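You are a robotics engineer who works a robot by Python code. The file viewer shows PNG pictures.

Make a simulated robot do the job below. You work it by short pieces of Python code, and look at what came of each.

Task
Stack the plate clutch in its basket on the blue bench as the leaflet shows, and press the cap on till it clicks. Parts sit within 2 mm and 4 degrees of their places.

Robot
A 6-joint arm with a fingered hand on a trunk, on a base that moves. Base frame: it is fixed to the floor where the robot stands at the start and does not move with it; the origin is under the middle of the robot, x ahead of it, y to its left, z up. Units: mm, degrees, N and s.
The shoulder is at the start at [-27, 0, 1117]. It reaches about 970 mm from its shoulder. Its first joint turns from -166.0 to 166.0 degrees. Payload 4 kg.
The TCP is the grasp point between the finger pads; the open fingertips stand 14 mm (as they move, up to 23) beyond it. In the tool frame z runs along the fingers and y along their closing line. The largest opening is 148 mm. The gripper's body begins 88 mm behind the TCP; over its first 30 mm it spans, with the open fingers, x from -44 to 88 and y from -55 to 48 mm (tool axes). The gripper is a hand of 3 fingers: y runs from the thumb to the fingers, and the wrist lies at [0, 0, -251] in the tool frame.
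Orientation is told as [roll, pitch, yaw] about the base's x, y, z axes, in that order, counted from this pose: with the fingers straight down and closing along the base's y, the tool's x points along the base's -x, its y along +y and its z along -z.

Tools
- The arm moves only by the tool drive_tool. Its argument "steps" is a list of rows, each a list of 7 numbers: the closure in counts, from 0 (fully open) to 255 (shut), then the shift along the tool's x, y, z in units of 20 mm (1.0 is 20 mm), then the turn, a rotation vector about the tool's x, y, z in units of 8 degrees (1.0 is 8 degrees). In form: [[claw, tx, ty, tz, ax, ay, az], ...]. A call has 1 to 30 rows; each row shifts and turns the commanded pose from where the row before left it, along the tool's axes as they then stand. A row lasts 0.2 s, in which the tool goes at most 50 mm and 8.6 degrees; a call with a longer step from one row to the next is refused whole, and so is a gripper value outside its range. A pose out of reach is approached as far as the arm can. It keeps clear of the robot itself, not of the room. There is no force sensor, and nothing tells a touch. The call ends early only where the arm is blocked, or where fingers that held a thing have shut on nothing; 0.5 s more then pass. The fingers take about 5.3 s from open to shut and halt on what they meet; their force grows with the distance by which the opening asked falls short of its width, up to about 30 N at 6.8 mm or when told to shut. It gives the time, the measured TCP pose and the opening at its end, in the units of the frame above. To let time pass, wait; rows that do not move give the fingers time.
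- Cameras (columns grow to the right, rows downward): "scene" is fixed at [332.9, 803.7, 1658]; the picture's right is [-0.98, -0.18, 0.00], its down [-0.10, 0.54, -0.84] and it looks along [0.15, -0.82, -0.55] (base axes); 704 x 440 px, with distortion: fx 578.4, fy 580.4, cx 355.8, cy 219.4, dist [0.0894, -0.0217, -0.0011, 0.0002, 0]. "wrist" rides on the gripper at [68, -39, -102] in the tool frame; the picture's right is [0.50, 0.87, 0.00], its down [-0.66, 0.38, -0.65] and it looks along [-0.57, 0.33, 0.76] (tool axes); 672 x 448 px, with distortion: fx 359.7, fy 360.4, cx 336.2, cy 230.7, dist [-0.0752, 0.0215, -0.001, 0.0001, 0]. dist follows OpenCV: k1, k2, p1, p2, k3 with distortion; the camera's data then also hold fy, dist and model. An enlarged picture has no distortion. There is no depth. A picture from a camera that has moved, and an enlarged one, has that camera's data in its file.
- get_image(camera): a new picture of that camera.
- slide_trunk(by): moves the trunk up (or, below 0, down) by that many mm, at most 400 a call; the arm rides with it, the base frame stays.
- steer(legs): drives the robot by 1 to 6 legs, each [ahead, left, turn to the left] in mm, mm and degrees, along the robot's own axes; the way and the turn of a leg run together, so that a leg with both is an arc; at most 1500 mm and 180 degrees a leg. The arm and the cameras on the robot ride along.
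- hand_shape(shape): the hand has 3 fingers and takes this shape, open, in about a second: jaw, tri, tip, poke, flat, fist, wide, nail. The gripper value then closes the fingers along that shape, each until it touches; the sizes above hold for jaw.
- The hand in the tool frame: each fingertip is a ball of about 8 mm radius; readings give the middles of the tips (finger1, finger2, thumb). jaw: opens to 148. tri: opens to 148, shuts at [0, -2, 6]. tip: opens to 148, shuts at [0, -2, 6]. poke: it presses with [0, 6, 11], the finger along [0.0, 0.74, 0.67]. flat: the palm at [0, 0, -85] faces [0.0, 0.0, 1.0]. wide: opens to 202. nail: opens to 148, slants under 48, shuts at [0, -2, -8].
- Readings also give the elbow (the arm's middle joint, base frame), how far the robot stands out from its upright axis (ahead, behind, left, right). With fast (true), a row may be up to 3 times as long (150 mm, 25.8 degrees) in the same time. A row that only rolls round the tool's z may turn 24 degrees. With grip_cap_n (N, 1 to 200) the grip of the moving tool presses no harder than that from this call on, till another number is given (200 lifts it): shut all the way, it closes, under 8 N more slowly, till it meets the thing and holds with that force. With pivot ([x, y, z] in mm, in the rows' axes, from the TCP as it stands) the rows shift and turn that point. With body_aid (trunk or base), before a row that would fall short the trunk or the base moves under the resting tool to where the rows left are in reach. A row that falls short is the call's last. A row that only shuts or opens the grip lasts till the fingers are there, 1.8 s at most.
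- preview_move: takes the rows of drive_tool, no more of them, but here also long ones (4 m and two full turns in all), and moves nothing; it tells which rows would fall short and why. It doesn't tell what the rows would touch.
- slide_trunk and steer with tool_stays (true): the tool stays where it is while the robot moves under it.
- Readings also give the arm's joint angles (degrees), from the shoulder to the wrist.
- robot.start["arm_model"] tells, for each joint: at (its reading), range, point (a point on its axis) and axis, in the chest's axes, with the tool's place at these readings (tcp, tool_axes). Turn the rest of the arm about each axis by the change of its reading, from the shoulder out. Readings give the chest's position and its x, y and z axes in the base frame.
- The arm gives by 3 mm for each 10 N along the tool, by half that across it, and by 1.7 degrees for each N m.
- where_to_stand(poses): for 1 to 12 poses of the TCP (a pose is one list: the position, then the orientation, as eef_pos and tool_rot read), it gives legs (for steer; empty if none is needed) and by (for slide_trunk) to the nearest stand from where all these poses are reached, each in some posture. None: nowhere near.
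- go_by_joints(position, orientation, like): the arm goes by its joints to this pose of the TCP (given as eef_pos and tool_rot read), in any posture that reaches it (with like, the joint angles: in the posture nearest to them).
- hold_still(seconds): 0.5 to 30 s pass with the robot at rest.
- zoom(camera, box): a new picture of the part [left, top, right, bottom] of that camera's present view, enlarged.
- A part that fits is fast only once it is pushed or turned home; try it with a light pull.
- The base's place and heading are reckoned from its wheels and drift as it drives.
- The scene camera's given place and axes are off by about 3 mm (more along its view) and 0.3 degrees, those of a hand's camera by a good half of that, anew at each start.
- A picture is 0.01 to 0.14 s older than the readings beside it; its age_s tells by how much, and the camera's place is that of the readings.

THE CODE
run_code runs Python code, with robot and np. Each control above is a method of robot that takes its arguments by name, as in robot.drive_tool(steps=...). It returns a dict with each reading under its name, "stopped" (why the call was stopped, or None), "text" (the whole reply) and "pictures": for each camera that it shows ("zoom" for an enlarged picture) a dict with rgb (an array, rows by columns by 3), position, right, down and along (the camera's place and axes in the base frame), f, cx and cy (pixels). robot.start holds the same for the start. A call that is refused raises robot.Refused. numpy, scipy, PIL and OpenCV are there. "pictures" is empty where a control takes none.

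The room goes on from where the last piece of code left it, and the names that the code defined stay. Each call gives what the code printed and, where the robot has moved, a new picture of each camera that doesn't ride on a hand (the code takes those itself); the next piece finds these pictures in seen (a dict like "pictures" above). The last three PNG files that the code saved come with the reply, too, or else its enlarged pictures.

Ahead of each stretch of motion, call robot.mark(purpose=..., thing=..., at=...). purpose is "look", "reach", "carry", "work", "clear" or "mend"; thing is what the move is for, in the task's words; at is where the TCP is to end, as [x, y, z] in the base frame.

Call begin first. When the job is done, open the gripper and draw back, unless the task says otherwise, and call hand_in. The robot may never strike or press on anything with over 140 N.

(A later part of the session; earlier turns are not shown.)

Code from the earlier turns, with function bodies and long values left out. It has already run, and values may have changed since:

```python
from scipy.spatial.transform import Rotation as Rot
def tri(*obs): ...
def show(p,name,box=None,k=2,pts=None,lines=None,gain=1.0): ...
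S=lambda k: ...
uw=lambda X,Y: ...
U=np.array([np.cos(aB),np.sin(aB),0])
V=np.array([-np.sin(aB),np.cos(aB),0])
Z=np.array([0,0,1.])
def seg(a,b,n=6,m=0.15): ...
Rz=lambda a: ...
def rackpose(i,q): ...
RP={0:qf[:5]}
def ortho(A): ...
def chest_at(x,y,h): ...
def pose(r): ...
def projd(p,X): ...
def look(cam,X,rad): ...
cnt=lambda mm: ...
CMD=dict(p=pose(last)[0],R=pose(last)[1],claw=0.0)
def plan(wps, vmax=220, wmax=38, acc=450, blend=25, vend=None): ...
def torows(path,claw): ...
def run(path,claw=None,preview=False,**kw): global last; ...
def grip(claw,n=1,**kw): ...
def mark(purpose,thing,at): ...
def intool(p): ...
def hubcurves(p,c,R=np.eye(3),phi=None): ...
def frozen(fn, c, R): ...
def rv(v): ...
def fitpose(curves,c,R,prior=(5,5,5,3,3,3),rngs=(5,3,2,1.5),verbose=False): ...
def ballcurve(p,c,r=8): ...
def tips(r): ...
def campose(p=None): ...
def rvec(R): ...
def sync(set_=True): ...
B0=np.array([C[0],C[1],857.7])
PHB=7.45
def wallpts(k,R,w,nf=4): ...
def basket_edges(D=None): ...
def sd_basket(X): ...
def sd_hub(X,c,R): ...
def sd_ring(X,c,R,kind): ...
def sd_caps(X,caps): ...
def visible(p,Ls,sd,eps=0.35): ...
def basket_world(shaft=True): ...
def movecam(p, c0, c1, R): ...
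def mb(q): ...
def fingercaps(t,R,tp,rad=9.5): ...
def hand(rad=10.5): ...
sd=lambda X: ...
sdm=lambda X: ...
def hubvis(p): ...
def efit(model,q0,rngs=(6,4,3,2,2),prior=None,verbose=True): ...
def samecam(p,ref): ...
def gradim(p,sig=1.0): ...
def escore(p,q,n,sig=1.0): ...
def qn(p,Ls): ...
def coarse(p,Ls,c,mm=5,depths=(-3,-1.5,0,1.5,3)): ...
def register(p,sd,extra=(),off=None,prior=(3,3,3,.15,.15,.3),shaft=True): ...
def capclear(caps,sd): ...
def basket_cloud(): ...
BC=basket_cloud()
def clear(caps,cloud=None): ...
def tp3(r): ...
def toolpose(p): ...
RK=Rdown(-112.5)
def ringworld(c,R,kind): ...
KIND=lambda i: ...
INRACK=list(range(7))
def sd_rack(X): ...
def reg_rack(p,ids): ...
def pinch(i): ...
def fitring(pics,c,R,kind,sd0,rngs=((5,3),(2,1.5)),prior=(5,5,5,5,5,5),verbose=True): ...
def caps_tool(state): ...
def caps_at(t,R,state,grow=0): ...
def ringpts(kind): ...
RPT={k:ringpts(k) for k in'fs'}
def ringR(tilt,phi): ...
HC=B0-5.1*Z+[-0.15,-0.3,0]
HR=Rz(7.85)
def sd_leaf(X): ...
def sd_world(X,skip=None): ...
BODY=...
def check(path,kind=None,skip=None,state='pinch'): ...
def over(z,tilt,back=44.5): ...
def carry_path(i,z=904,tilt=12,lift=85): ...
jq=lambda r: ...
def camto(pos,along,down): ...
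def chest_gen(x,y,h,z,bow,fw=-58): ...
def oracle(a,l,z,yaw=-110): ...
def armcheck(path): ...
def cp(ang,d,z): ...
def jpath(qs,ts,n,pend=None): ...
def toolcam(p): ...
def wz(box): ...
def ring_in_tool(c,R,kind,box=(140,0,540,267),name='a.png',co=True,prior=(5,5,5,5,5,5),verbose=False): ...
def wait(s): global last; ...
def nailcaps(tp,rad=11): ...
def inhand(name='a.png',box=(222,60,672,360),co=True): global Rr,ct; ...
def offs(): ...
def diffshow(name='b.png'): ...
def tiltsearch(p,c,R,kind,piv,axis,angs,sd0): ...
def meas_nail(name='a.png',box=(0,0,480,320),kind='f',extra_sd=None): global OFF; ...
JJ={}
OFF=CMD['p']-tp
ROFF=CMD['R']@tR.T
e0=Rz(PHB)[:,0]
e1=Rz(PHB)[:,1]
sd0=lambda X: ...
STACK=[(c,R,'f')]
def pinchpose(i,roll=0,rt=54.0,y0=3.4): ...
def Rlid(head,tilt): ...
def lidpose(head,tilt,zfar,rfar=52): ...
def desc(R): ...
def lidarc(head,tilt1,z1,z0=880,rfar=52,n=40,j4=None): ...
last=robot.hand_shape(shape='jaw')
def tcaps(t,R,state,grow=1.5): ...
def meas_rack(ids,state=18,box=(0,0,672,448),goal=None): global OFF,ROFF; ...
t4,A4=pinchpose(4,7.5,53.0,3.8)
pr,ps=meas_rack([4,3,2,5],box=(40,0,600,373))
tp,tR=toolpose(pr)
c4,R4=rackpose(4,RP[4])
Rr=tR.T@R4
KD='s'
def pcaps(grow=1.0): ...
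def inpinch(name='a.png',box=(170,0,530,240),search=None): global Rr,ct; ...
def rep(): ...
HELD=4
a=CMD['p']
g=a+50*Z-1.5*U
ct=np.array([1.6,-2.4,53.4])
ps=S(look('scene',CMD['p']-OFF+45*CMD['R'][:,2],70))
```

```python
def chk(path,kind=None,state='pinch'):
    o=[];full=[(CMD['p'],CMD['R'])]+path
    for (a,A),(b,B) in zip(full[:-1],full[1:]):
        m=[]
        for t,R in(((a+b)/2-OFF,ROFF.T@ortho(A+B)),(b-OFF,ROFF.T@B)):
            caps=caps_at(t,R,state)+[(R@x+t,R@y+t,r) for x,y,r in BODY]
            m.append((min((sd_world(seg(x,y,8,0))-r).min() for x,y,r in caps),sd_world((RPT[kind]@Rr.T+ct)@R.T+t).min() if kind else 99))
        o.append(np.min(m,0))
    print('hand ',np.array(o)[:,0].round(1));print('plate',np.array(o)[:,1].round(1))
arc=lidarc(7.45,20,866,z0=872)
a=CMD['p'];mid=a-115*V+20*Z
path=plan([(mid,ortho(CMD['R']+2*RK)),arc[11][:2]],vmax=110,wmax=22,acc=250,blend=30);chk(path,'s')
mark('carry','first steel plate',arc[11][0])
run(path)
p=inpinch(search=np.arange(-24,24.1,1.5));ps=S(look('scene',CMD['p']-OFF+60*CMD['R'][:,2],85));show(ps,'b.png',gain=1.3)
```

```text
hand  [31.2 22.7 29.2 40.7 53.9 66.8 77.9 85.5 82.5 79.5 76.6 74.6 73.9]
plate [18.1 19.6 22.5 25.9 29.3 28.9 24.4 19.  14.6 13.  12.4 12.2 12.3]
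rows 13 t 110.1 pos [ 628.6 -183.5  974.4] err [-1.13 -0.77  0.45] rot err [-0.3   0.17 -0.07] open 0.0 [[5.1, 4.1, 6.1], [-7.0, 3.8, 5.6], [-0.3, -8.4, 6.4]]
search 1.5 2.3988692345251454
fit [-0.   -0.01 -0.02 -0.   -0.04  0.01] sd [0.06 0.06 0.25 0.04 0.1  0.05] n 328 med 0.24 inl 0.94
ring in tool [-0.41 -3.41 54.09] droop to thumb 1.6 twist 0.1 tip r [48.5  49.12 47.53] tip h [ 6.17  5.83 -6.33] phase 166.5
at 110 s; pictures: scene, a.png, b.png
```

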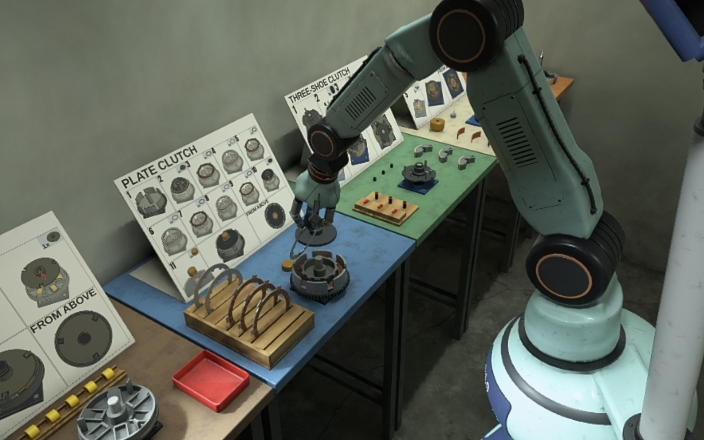

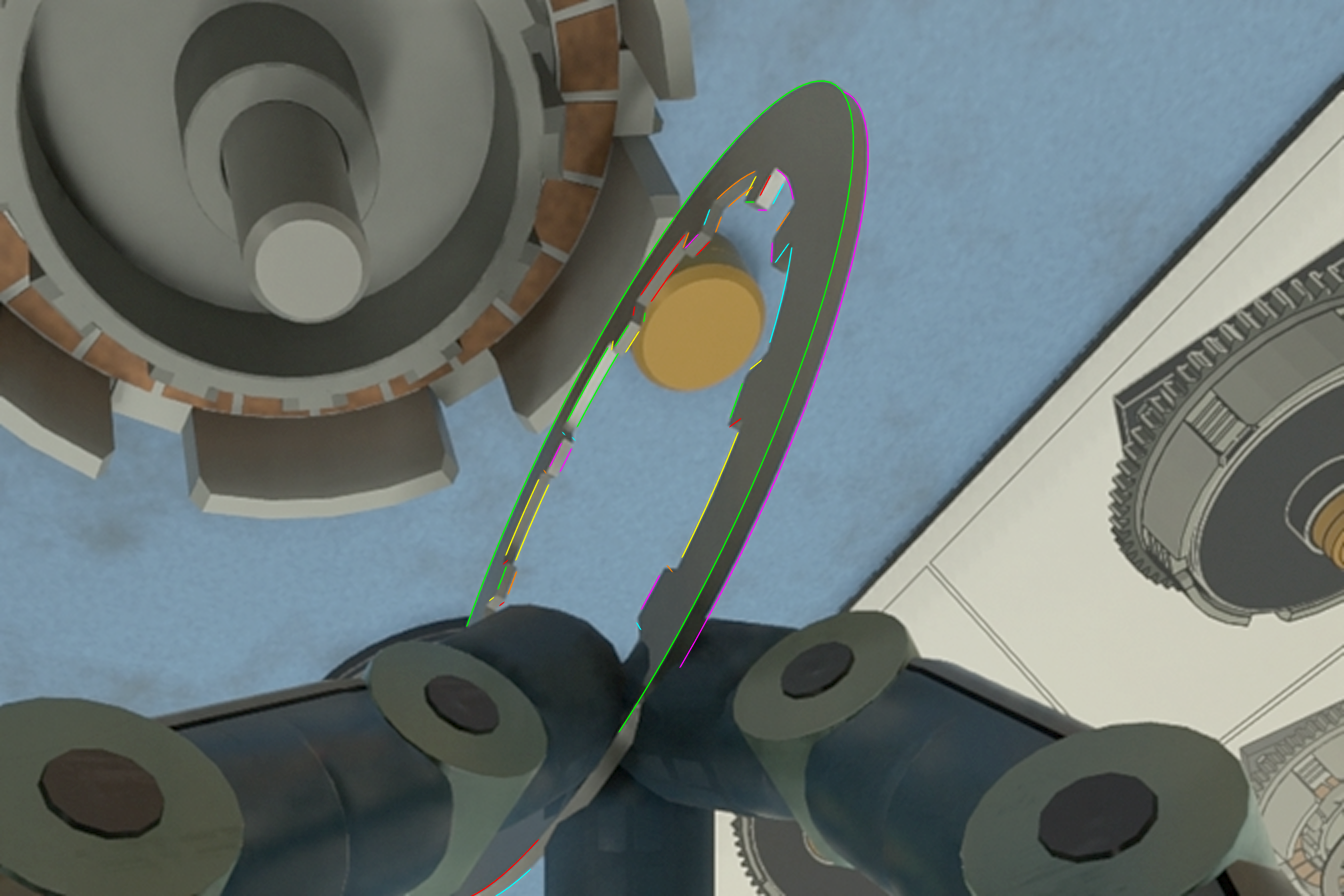

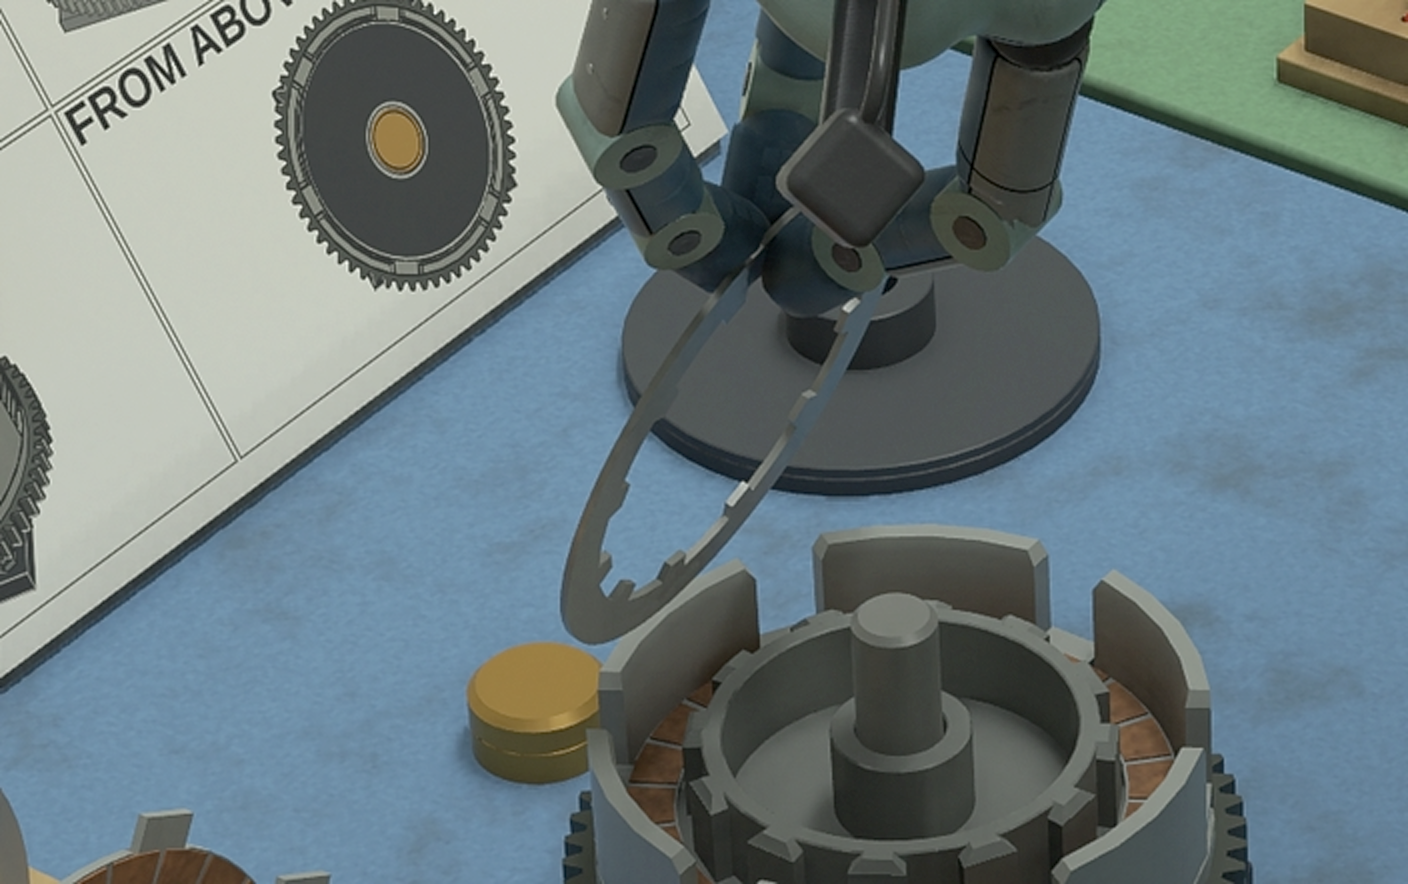

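```python
arc=lidarc(7.45,14,870,z0=872)
k=int(np.argmin([Rot.from_matrix(CMD['R'].T@a[1]).magnitude() for a in arc]))
path=plan([a[:2] for a in arc[k+2:]],vmax=110,wmax=24,acc=250,blend=4);chk(path,'s');run(path,preview=True)
mark('carry','first steel plate',arc[-1][0])
run(path);print(last['joint angles'])
p=inpinch(search=np.arange(-6,12.1,1));ps=S(look('scene',B0+15*Z-10*e0,70));show(ps,'b.png',gain=1.3)
```

```text
hand  [73.3 71.2 66.7 61.7 56.6 51.7 47.1 42.6 37.9 32.7 26.8 25.  27.  19.2 13.7 12.7]
plate [11.7 12.1 11.9 11.6 11.3 11.1 10.9 10.6 10.4 10.2  9.9  9.6  9.4  9.2  9.   9. ]
16 every row is in reach
fingertips at the last pose, as now bent (base frame): [[564.0, -186.0, 905.0], [565.0, -198.0, 905.0], [561.0, -192.0, 893.0]]
rows 16 t 113.7 pos [ 558.1 -191.3  904.7] err [-1.09  0.72  3.46] rot err [-0.22  0.17 -0.35] open 0.0 [[5.1, 4.1, 6.1], [-7.0, 3.8, 5.6], [-0.3, -8.4, 6.4]]
[63.5, 49.6, 0.0, 135.0, -58.6, -86.2, -3.4]
search 5.0 2.7865704177453785
fit [ 0.02 -0.05 -0.19 -0.   -0.13  0.01] sd [0.05 0.06 0.23 0.05 0.1  0.05] n 299 med 0.23 inl 0.92
ring in tool [-0.67 -7.99 53.77] droop to thumb 7.2 twist -0.2 tip r [49.15 49.67 46.96] tip h [ 6.03  5.71 -6.31] phase 166.9
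at 114 s; pictures: scene, a.png, b.png
```

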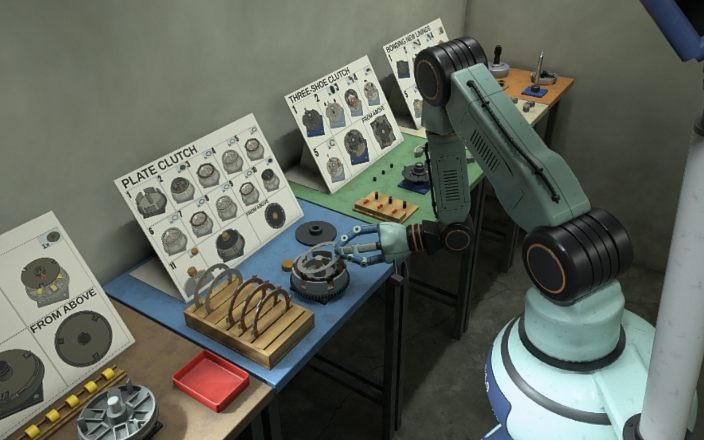

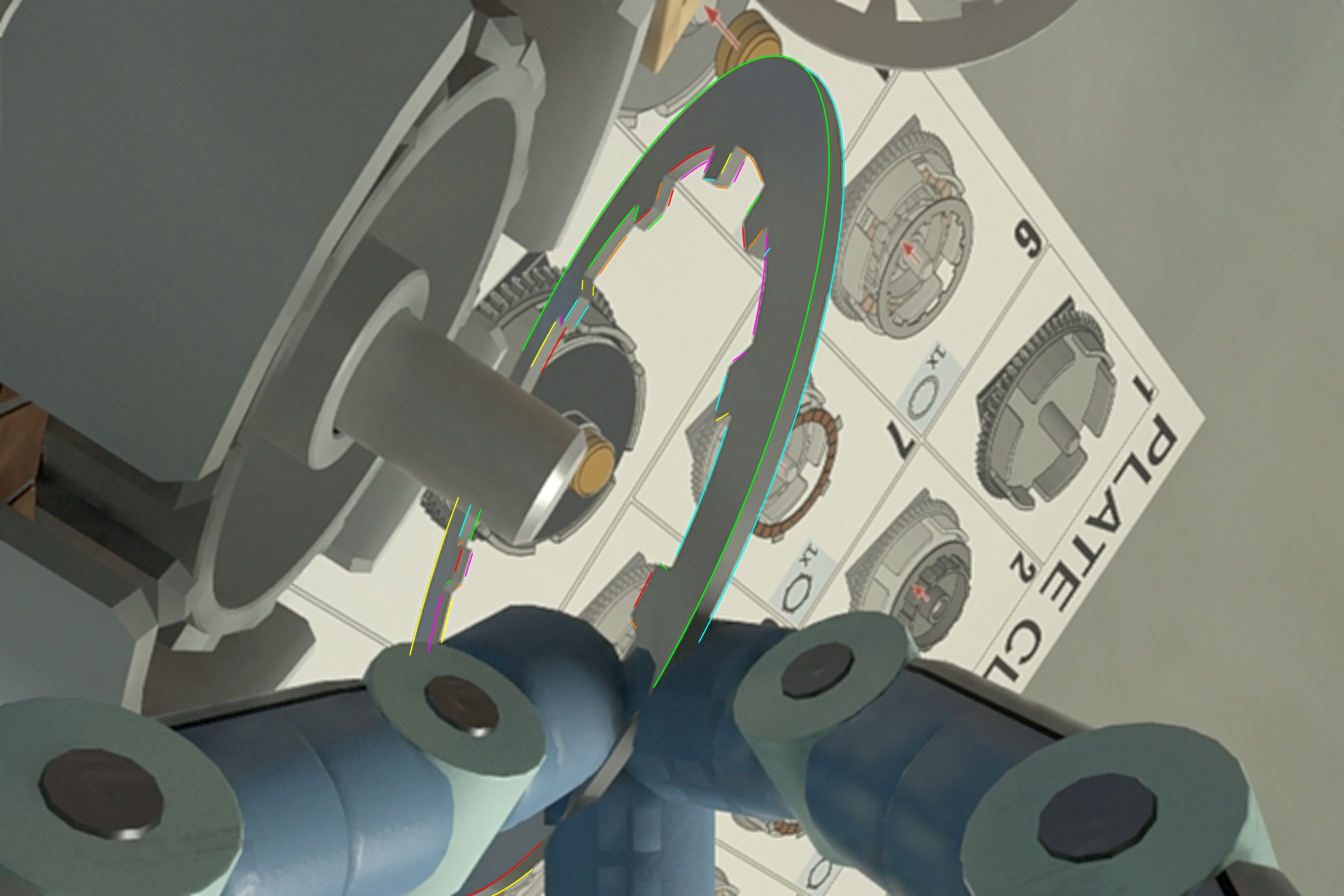

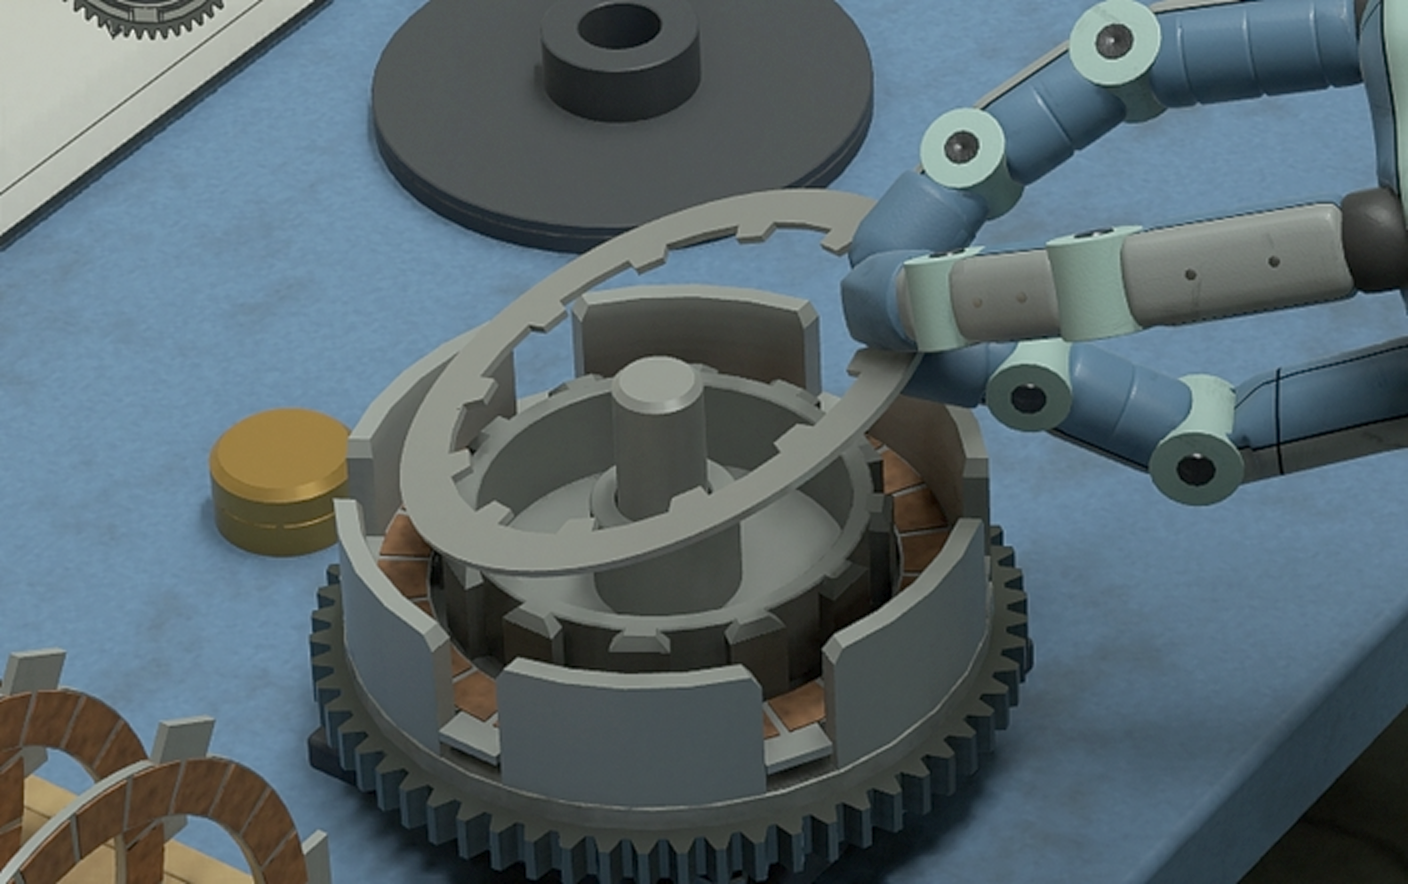

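```python
def sd_stack(X): return np.minimum.reduce([sd_basket(X),sd_hub(X,HC,HR)]+[sd_ring(X,*s) for s in STACK[-1:]])
def ringrep(c,R,kind):
    n=R[:,2]*np.sign(R[2,2]);lev=Rot.align_vectors([Z],[n])[0].as_matrix();x=lev@R[:,0];per=60 if kind=='f' else 30
    ref=PHB if kind=='f' else np.degrees(np.arctan2(HR[1,0],HR[0,0]))+15
    ph=(np.degrees(np.arctan2(x[1],x[0]))-ref+per/2)%per-per/2;o=B0 if kind=='f' else HC
    print('ring: fwd %.2f side %.2f z %.2f tilt %.1f roll %.1f phase err %.2f'%((c-o)@e0,(c-o)@e1,c[2],np.degrees(np.arcsin(n@e0)),np.degrees(np.arcsin(n@e1)),ph));return Rz(-ph)@lev@R
def meas_side(box=(60,0,540,320),caps=None,co=True,ring=None):
    global OFF,ROFF,ct,Rr
    pw=robot.zoom(camera='wrist',box=list(map(float,box)))['pictures']['zoom'];ps=S(look('scene',B0+10*Z-10*e0,65))
    tp,tR=toolpose(pw);caps=pcaps() if caps is None else caps
    def mk(tp,tR):
        cw=[(tp+tR@a,tp+tR@b,r) for a,b,r in caps]
        return lambda X:np.minimum(sd_caps(X,cw),sd_stack(X))
    o=WOFF;sd0=mk(tp-o,tR);c,R=(tp-o+tR@ct,tR@Rr) if ring is None else ring
    p0=movecam(pw,B0,B0+o,np.eye(3))
    pr,Ls=register(pw,lambda X:np.minimum(sd0(X),sd_ring(X,c,R,KD)),extra=[L for _,L in hubcurves(p0,HC,HR)][:3],off=o,prior=(3,3,3,.3,.3,.3))
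    tp2,tR2=toolpose(pr);OFF=CMD['p']-tp2;ROFF=CMD['R']@tR2.T;print('tool',tp2,desc(tR2),'OFF',OFF,'ROFF',rvec(ROFF),'woff',tp-tp2)
    sd0=mk(tp2,tR2)
    if ring is None: c=tp2+tR2@ct;R=tR2@Rr;ringrep(c,R,KD)
    c,R,cv=fitring([pr,ps],c,R,KD,sd0);ringrep(c,R,KD)
    if ring is None: ct=(c-tp2)@tR2;Rr=tR2.T@R;rep()
    show(pr,'a.png',lines=Ls+[L for p,L in cv if p is pr],gain=1.3);show(ps,'b.png',lines=[L for p,L in cv if p is ps],gain=1.3)
    return c,R,pr,ps
WOFF=np.array([5.5,1.5,1.5]);print(toolpose(robot.get_image(camera='wrist')['pictures']['wrist'])[0]-CMD['p'],HC-B0)
c,R,pr,ps=meas_side()
```

```text
[-4.29  2.56  1.45] [-0.15 -0.3  -5.1 ]
fit [ 0.15 -0.02 -0.05 -0.   -0.03  0.06] sd [0.32 0.12 0.07 0.06 0.05 0.11] n 345 med 0.26 inl 0.72
tool [ 552.24 -192.51  902.99] [ 6.8 14.2  0.1] OFF [ 6.95  0.49 -1.75] ROFF [-0.04 -0.25  0.66] woff [ 2.66  3.06 -0.3 ]
ring: fwd -1.75 side 1.47 z 882.00 tilt 21.4 roll -0.5 phase err -2.83
fit [-0.01  0.    0.01 -0.01  0.02 -0.01] sd [0.03 0.03 0.02 0.04 0.03 0.06] n 772 med 0.24 inl 0.91
ring: fwd -2.13 side 1.50 z 882.01 tilt 21.4 roll -0.5 phase err -3.02
ring in tool [-0.65 -8.08 53.41] droop to thumb 7.2 twist -0.2 tip r [48.8  49.32 46.6 ] tip h [ 6.16  5.85 -6.18] phase 167.1
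at 114 s; pictures: a.png, b.png
```

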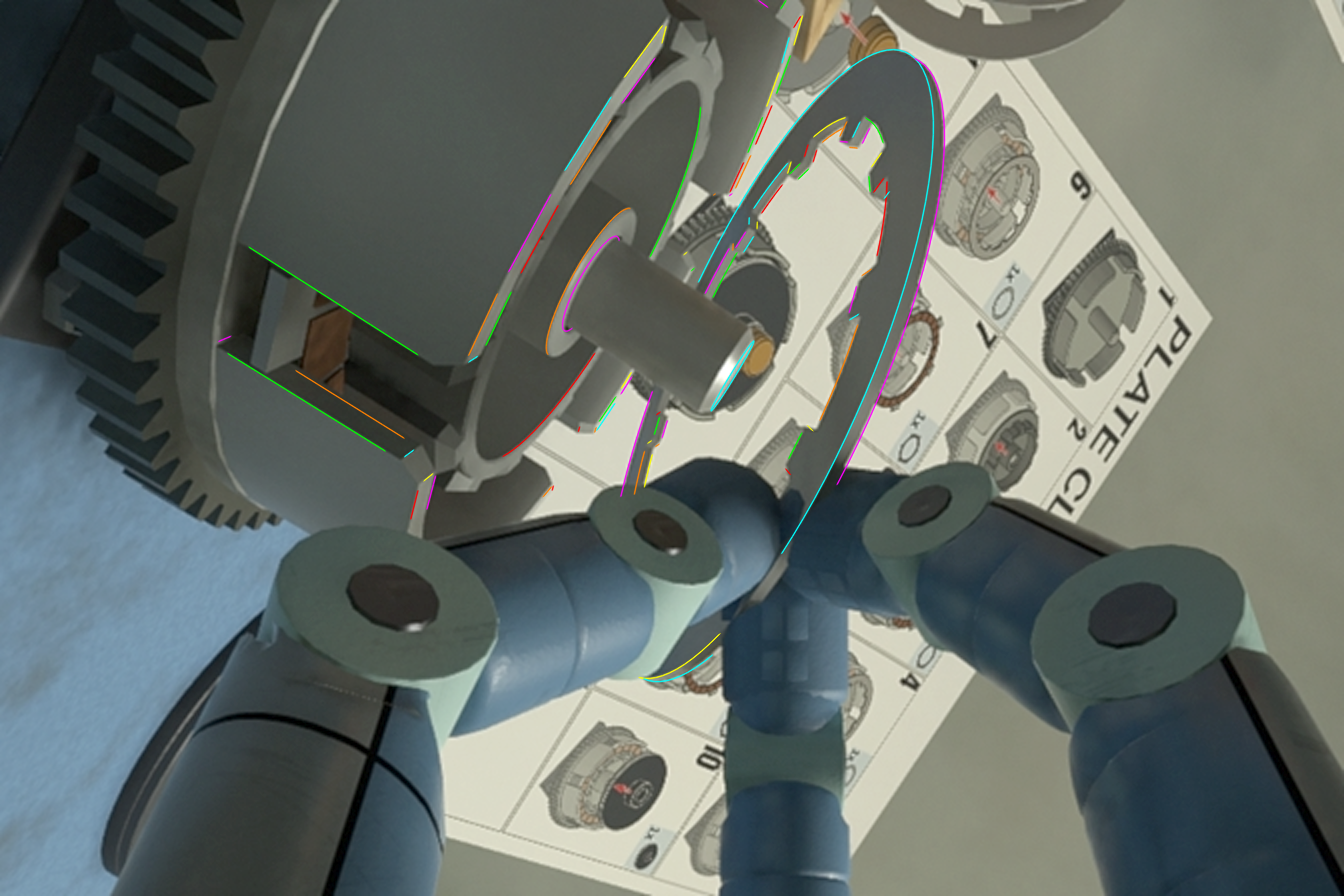

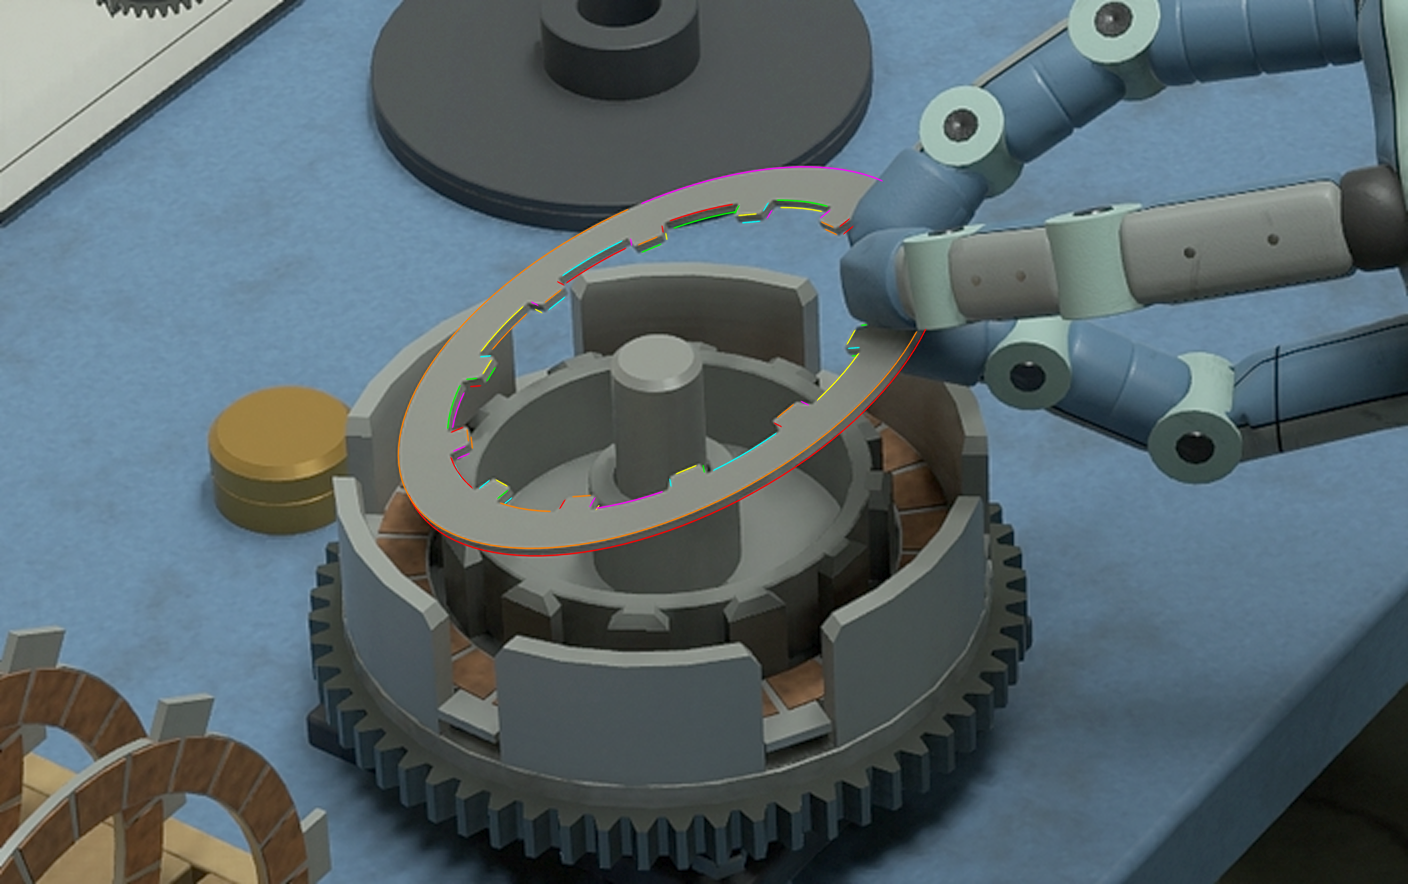

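```python
tp,tR=toolpose(pr);WOFF=np.array([2.7,3.0,-0.3])
for nm,a,b in (('tJ3',(660,530),(1026,375)),('tJ2',(393,596),(1194,447))):
    X,e=tri((pr,*uw(*a)),(ps,*uw(*b)));JJ[nm]=(X-tp)@tR;print(nm,e,'tool',JJ[nm])
def thumb(op=0,rad=9):
    d=np.array([0,-op/2,0]);J3=JJ['tJ3']*[0,1,1]+0.95*d;J2=JJ['tJ2']*[0,1,1]+0.8*d
    return [(J2,J3,rad),(J3,np.array([0,-8.2,6])+d,rad)]
def ringgoal(tilt,s,z):
    tR=ROFF.T@CMD['R'];R=tR@Rr;n=R[:,2]*np.sign(R[2,2]);lev=Rot.align_vectors([Z],[n])[0].as_matrix();x=lev@R[:,0];per=60 if KD=='f' else 30
    ref=PHB if KD=='f' else np.degrees(np.arctan2(HR[1,0],HR[0,0]))+15;ph=(np.degrees(np.arctan2(x[1],x[0]))-ref+per/2)%per-per/2
    Rg=rv(tilt*e1)@Rz(-ph)@lev@R;cg=np.r_[(B0 if KD=='f' else HC)[:2],z]+s*e0;A=Rg@Rr.T
    return cg,Rg,cg-A@ct,A
def tclear(t,A,op): return sd_caps(BC,[(t+A@a,t+A@b,r) for a,b,r in thumb(op)]).min()
for th in(14,16,18,20,22):
  for z in (862,860,858,856):
    o=[]
    for s in(1,1.5,2,2.5,3,3.5,4):
        cg,Rg,t,A=ringgoal(th,s,z);o.append(sd_stack(RPT['s']@Rg.T+cg).min())
    cg,Rg,t,A=ringgoal(th,2.5,z);print(th,z,np.round(o,1),'thumb %.1f open %.1f'%(tclear(t,A,0),tclear(t,A,12)),'low %.1f'%(RPT['s']@Rg.T+cg)[:,2].min())
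```

```text
tJ3 [0.15, 0.15] tool [  7.47 -19.81 -12.54]
tJ2 [0.09, 0.09] tool [  7.9  -41.52 -38.84]
14 862 [0.6 1.1 1.6 1.4 1.1 0.6 0.2] thumb -2.1 open -3.9 low 848.0
14 860 [0.6 1.1 1.6 1.4 1.1 0.6 0.2] thumb -3.1 open -3.9 low 846.0
14 858 [0.6 1.1 1.2 1.  0.7 0.5 0.2] thumb -3.8 open -3.9 low 844.0
14 856 [0.6 1.1 1.  0.7 0.5 0.2 0.1] thumb -4.0 open -3.9 low 842.0
16 862 [0.2 0.7 1.2 1.6 1.3 0.9 0.5] thumb -0.8 open -3.5 low 846.2
16 860 [0.2 0.7 1.2 1.5 1.3 0.9 0.5] thumb -1.9 open -3.9 low 844.2
16 858 [0.2 0.7 1.2 1.  0.7 0.5 0.2] thumb -3.0 open -3.9 low 842.2
16 856 [0.2 0.7 1.1 0.9 0.6 0.3 0.1] thumb -3.8 open -3.9 low 840.2
18 862 [-0.2  0.3  0.8  1.3  1.5  1.2  0.8] thumb 0.4 open -2.4 low 844.4
18 860 [-0.2  0.3  0.8  1.3  1.1  0.8  0.5] thumb -0.7 open -3.4 low 842.4
18 858 [-0.2  0.3  0.8  1.   0.7  0.5  0.2] thumb -1.8 open -3.9 low 840.4
18 856 [-0.2  0.3  0.8  1.   0.7  0.4  0.1] thumb -2.9 open -3.9 low 838.4
20 862 [-0.6 -0.1  0.3  0.8  1.3  1.4  1.1] thumb 2.0 open -1.2 low 842.6
20 860 [-0.6 -0.1  0.3  0.8  1.1  0.8  0.6] thumb 0.6 open -2.3 low 840.6
20 858 [-0.6 -0.1  0.3  0.8  0.9  0.6  0.4] thumb -0.6 open -3.3 low 838.6
20 856 [-0.6 -0.1  0.3  0.7  0.6  0.2 -0.1] thumb -1.7 open -3.9 low 836.6
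22 862 [-1.1 -0.6 -0.2  0.3  0.8  1.2  0.9] thumb 3.7 open 0.1 low 840.9
22 860 [-1.1 -0.6 -0.2  0.3  0.8  0.8  0.6] thumb 2.1 open -1.0 low 838.9
22 858 [-1.1 -0.6 -0.2  0.3  0.8  0.8  0.6] thumb 0.7 open -2.1 low 836.9
22 856 [-1.1 -1.  -1.  -1.  -1.  -1.  -1. ] thumb -0.5 open -3.2 low 834.9
at 114 s; pictures: none, as the robot has not moved
```

```python
cg,Rg,t,A=ringgoal(21.6,3.4,860.0);g=(t+OFF,ROFF@A)
path=plan([(g[0]+14*Z,g[1]),g],vmax=22,wmax=8,blend=3);chk(path,'s')
mark('carry','first steel plate',g[0])
run(path)
c,R,pr,ps=meas_side();print('clear',sd_stack(RPT['s']@R.T+c).min(),tclear(*toolpose(pr),12))
```

```text
hand  [11.9  9.7  6.6  4.1  1.7 -0.3]
plate [5.  3.3 1.8 1.3 1.3 0.8]
rows 6 t 115.1 pos [ 562.5 -193.8  881. ] err [-2.8   1.7   1.62] rot err [-0.2   0.09 -0.66] open 0.0 [[5.1, 4.1, 6.1], [-7.0, 3.8, 5.6], [-0.3, -8.4, 6.4]]
fit [-0.09  0.03  0.02 -0.02  0.02  0.05] sd [0.28 0.09 0.04 0.06 0.04 0.14] n 261 med 0.31 inl 0.79
tool [ 559.33 -195.82  880.21] [ 9.7 14.1  0.4] OFF [ 5.97  0.33 -0.82] ROFF [0.19 0.12 0.71] woff [ 2.28  3.13 -1.41]
ring: fwd 4.51 side -0.10 z 859.36 tilt 21.3 roll 0.2 phase err -0.10
fit [ 0.01 -0.   -0.04  0.01  0.03  0.02] sd [0.04 0.04 0.04 0.05 0.05 0.07] n 544 med 0.24 inl 0.86
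ring: fwd 3.45 side 0.08 z 858.76 tilt 21.8 roll -0.1 phase err 0.02
ring in tool [-0.43 -8.92 52.53] droop to thumb 7.7 twist -0.5 tip r [48.08 48.65 45.78] tip h [ 6.63  6.38 -5.66] phase 166.9
clear 0.776796645965729 -2.254095126638062
at 115 s; pictures: scene, a.png, b.png
```

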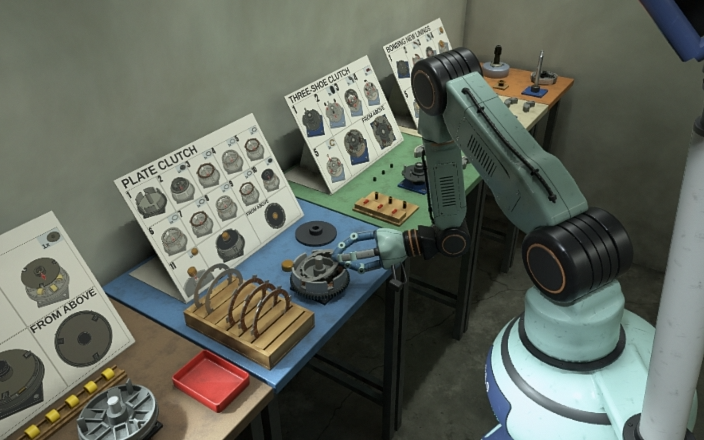

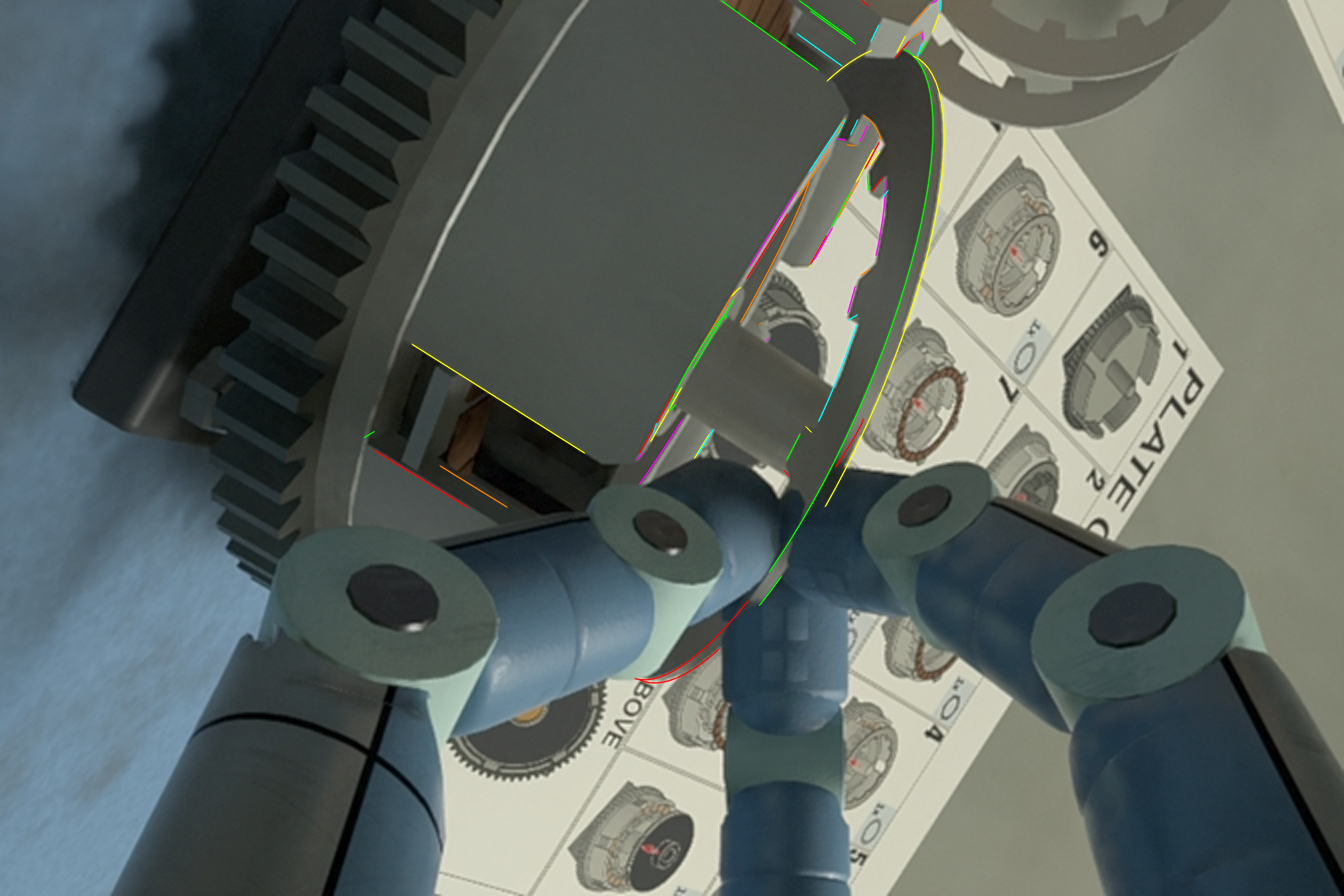

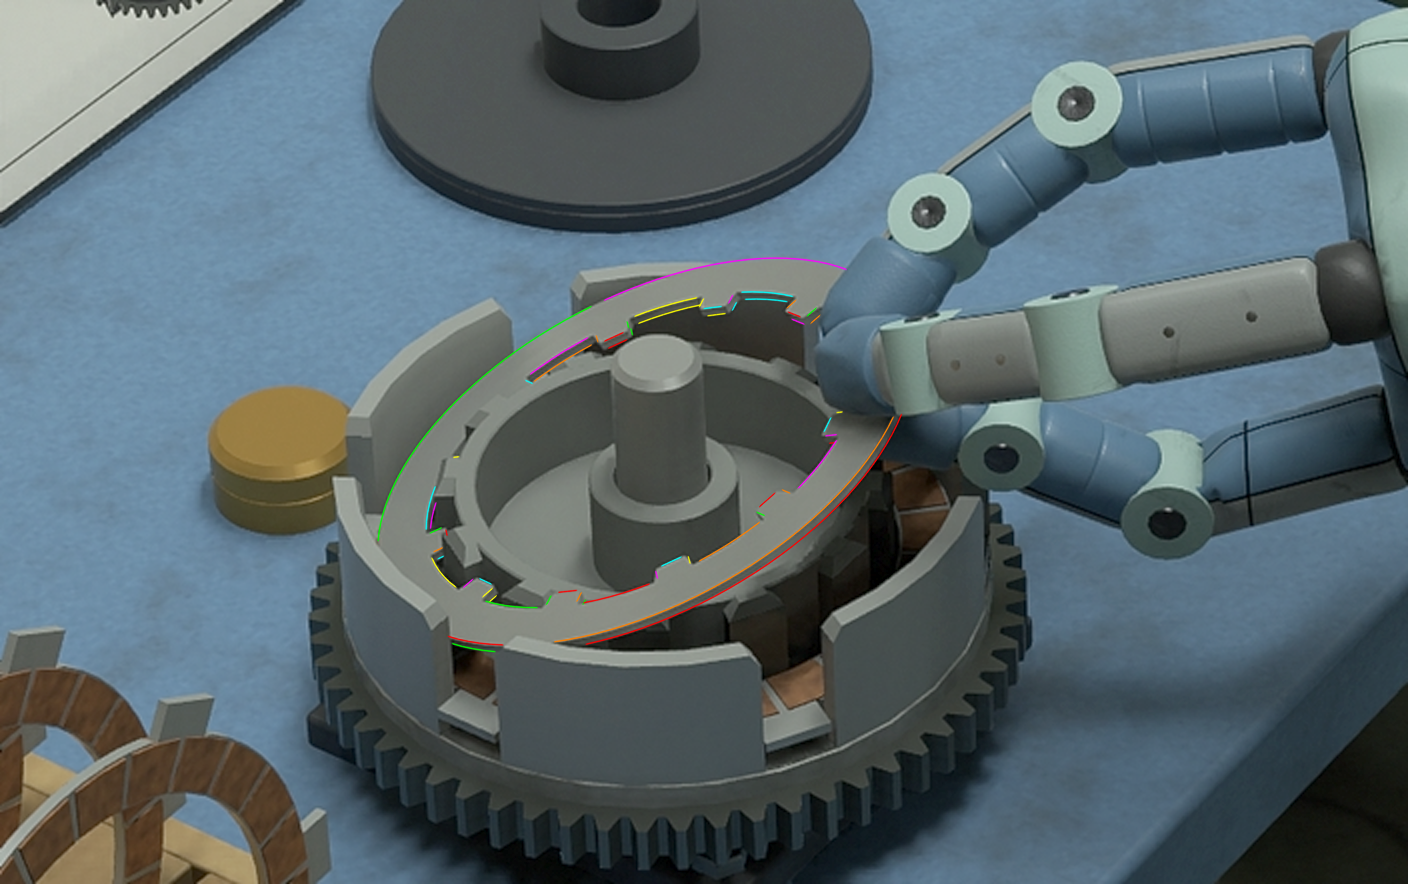

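```python
g=CMD['p']+2.5*Z
mark('clear','first steel plate',g-50*e0)
run([(g,CMD['R'])]*2,cnt(13))
c,R,pr,ps=meas_side(caps=[(a,b,r+1) for a,b,r in caps_tool(13)],ring=(c-1*Z,R));print(tclear(*toolpose(pr),13))
```

```text
rows 2 t 116.0 pos [ 562.6 -194.1  882.6] err [-2.7   1.4   0.72] rot err [-0.2   0.09 -0.66] open 13.9 [[12.3, 7.5, 6.8], [-10.8, 7.3, 6.2], [-0.1, -14.4, 5.9]]
fit [ 0.25  0.07  0.01 -0.07  0.03  0.16] sd [0.25 0.08 0.04 0.06 0.04 0.13] n 268 med 0.30 inl 0.68
tool [ 558.39 -195.55  882.38] [ 9.2 14.1  0.6] OFF [ 6.91  0.05 -0.5 ] ROFF [-0.02  0.04  1.17] woff [ 2.65  2.96 -0.62]
fit [-0.16  0.48 -0.02 -0.52 -0.12  0.03] sd [0.05 0.08 0.05 0.09 0.07 0.09] n 369 med 0.41 inl 0.70
ring: fwd 2.50 side 1.17 z 858.05 tilt 21.3 roll 2.0 phase err -0.32
-0.6290526788709805
at 116 s; pictures: scene, a.png, b.png
```

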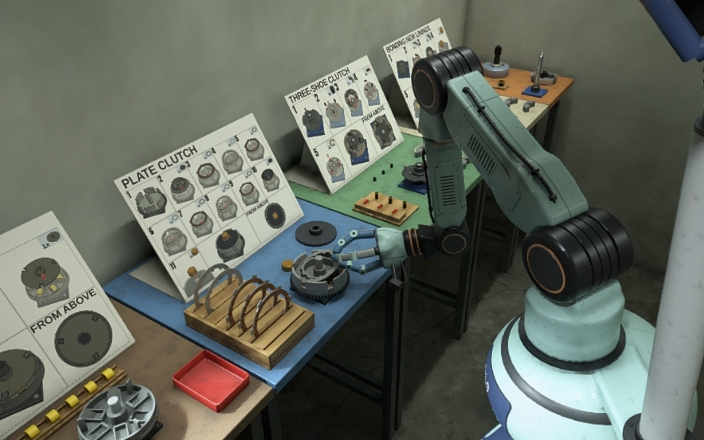

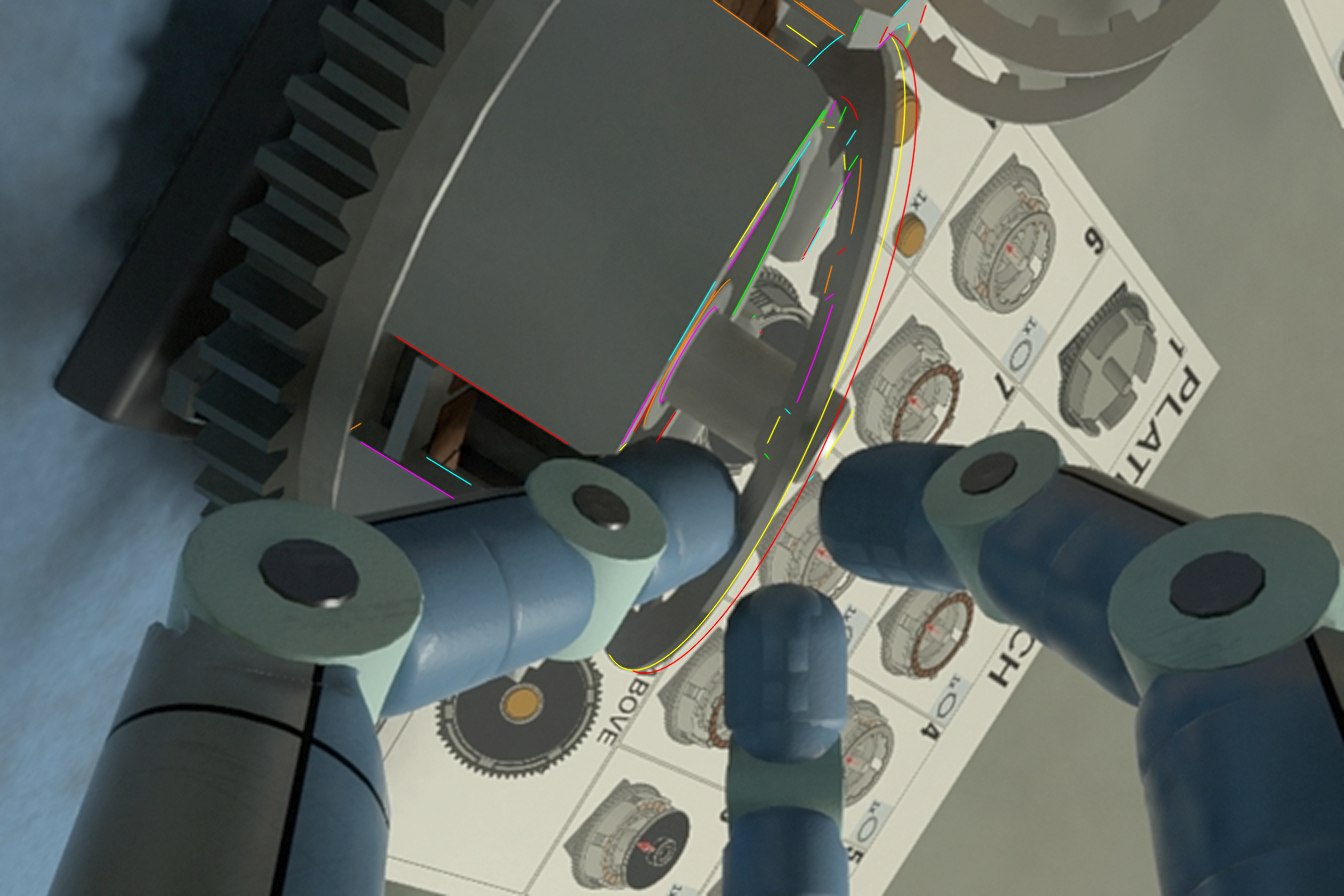

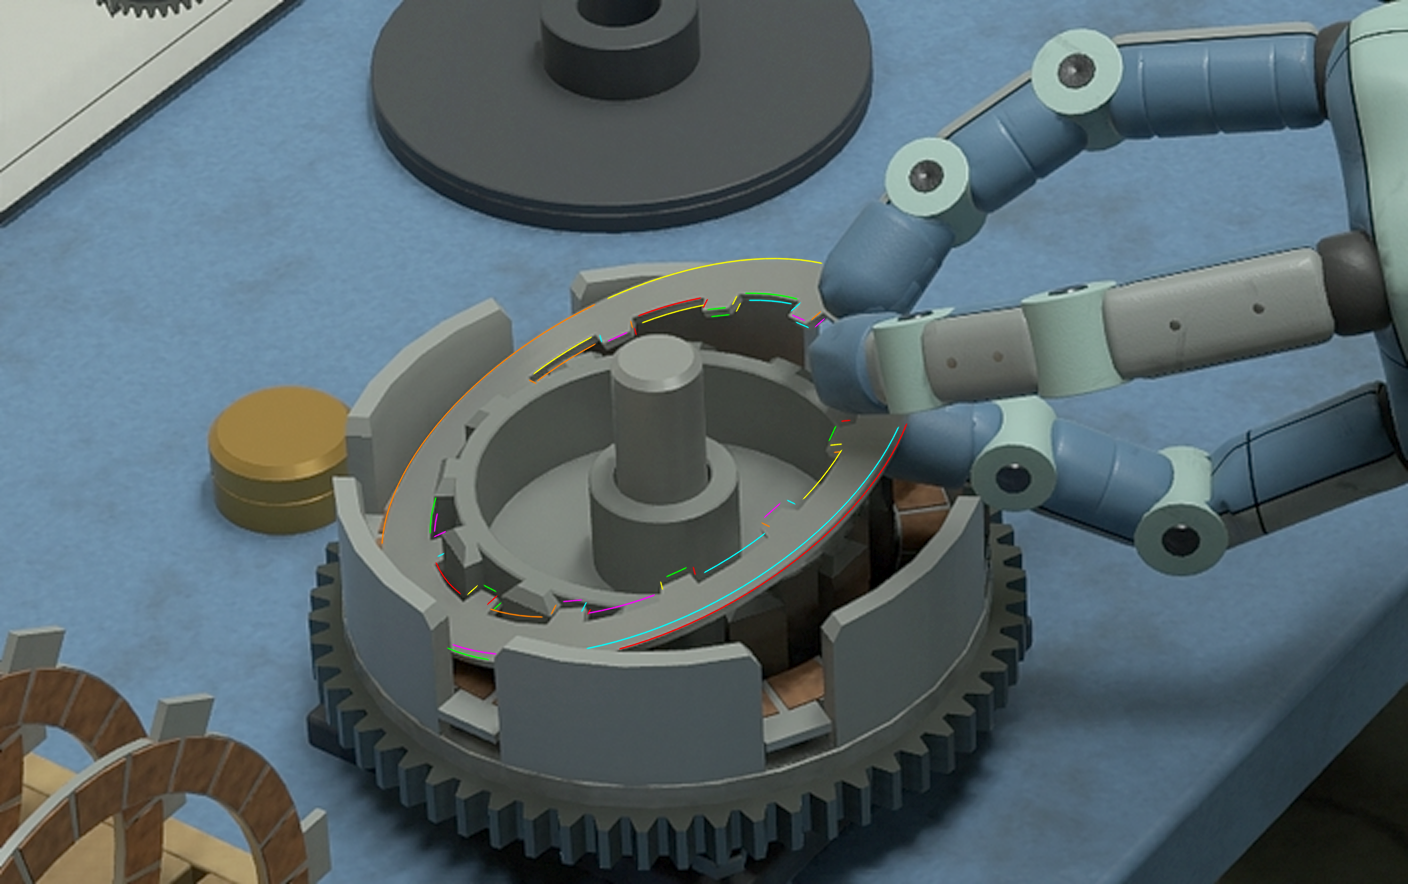

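```python
def withdraw(claw):
    a=CMD['p'];run([(a-d*e0-min(0.15*d,1.8)*Z,CMD['R']) for d in(2,6,13,28,40,45)],claw)
def seated(kind,z):
    global HC,HR
    pw=robot.zoom(camera='wrist',box=[140.,0,500,240])['pictures']['zoom'];ps=S(look('scene',B0-8*Z,58));show(pw,'a.png',gain=1.4)
    c=np.r_[B0[:2],z];R=Rz(PHB) if kind=='f' else HR@Rz(15)
    c,R,cv=fitring([ps],c,R,kind,sd_stack,prior=(2,2,.3,3,3,3));ringrep(c,R,kind)
    sd_=lambda X:np.minimum(sd_stack(X),sd_ring(X,c,R,kind))
    hv=visible(ps,[L for _,L in hubcurves(ps,HC,HR,0)],sd_);hc,hR=fitpose(hv,HC,HR,prior=(1,1,.02,.05,.05,3));print('hub',hc-B0,rvec(hR))
    show(ps,'b.png',gain=1.3);show(ps,'c.png',lines=[L for _,L in cv+hv],gain=1.3)
    return (c,R,kind),hc,hR
withdraw(cnt(15))
st,hc,hR=seated('s',837.2)
```

```text
rows 6 t 117.6 pos [ 519.7 -201.   881.5] err [-0.98  0.33  1.42] rot err [-0.18 -0.01 -0.16] open 14.3 [[13.0, 8.1, 6.2], [-13.7, 7.2, 5.9], [-0.1, -15.6, 5.9]]
fit [-0.17  0.06 -0.03  0.13  0.05 -0.19] sd [0.12 0.37 0.29 0.13 0.14 0.2 ] n 124 med 0.21 inl 0.90
ring: fwd -0.89 side -0.30 z 837.14 tilt 0.2 roll 0.0 phase err -0.27
hub [-0.13 -0.44 -5.1 ] [-0.01  0.02  7.54]
at 118 s; pictures: scene, a.png, b.png, c.png
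```

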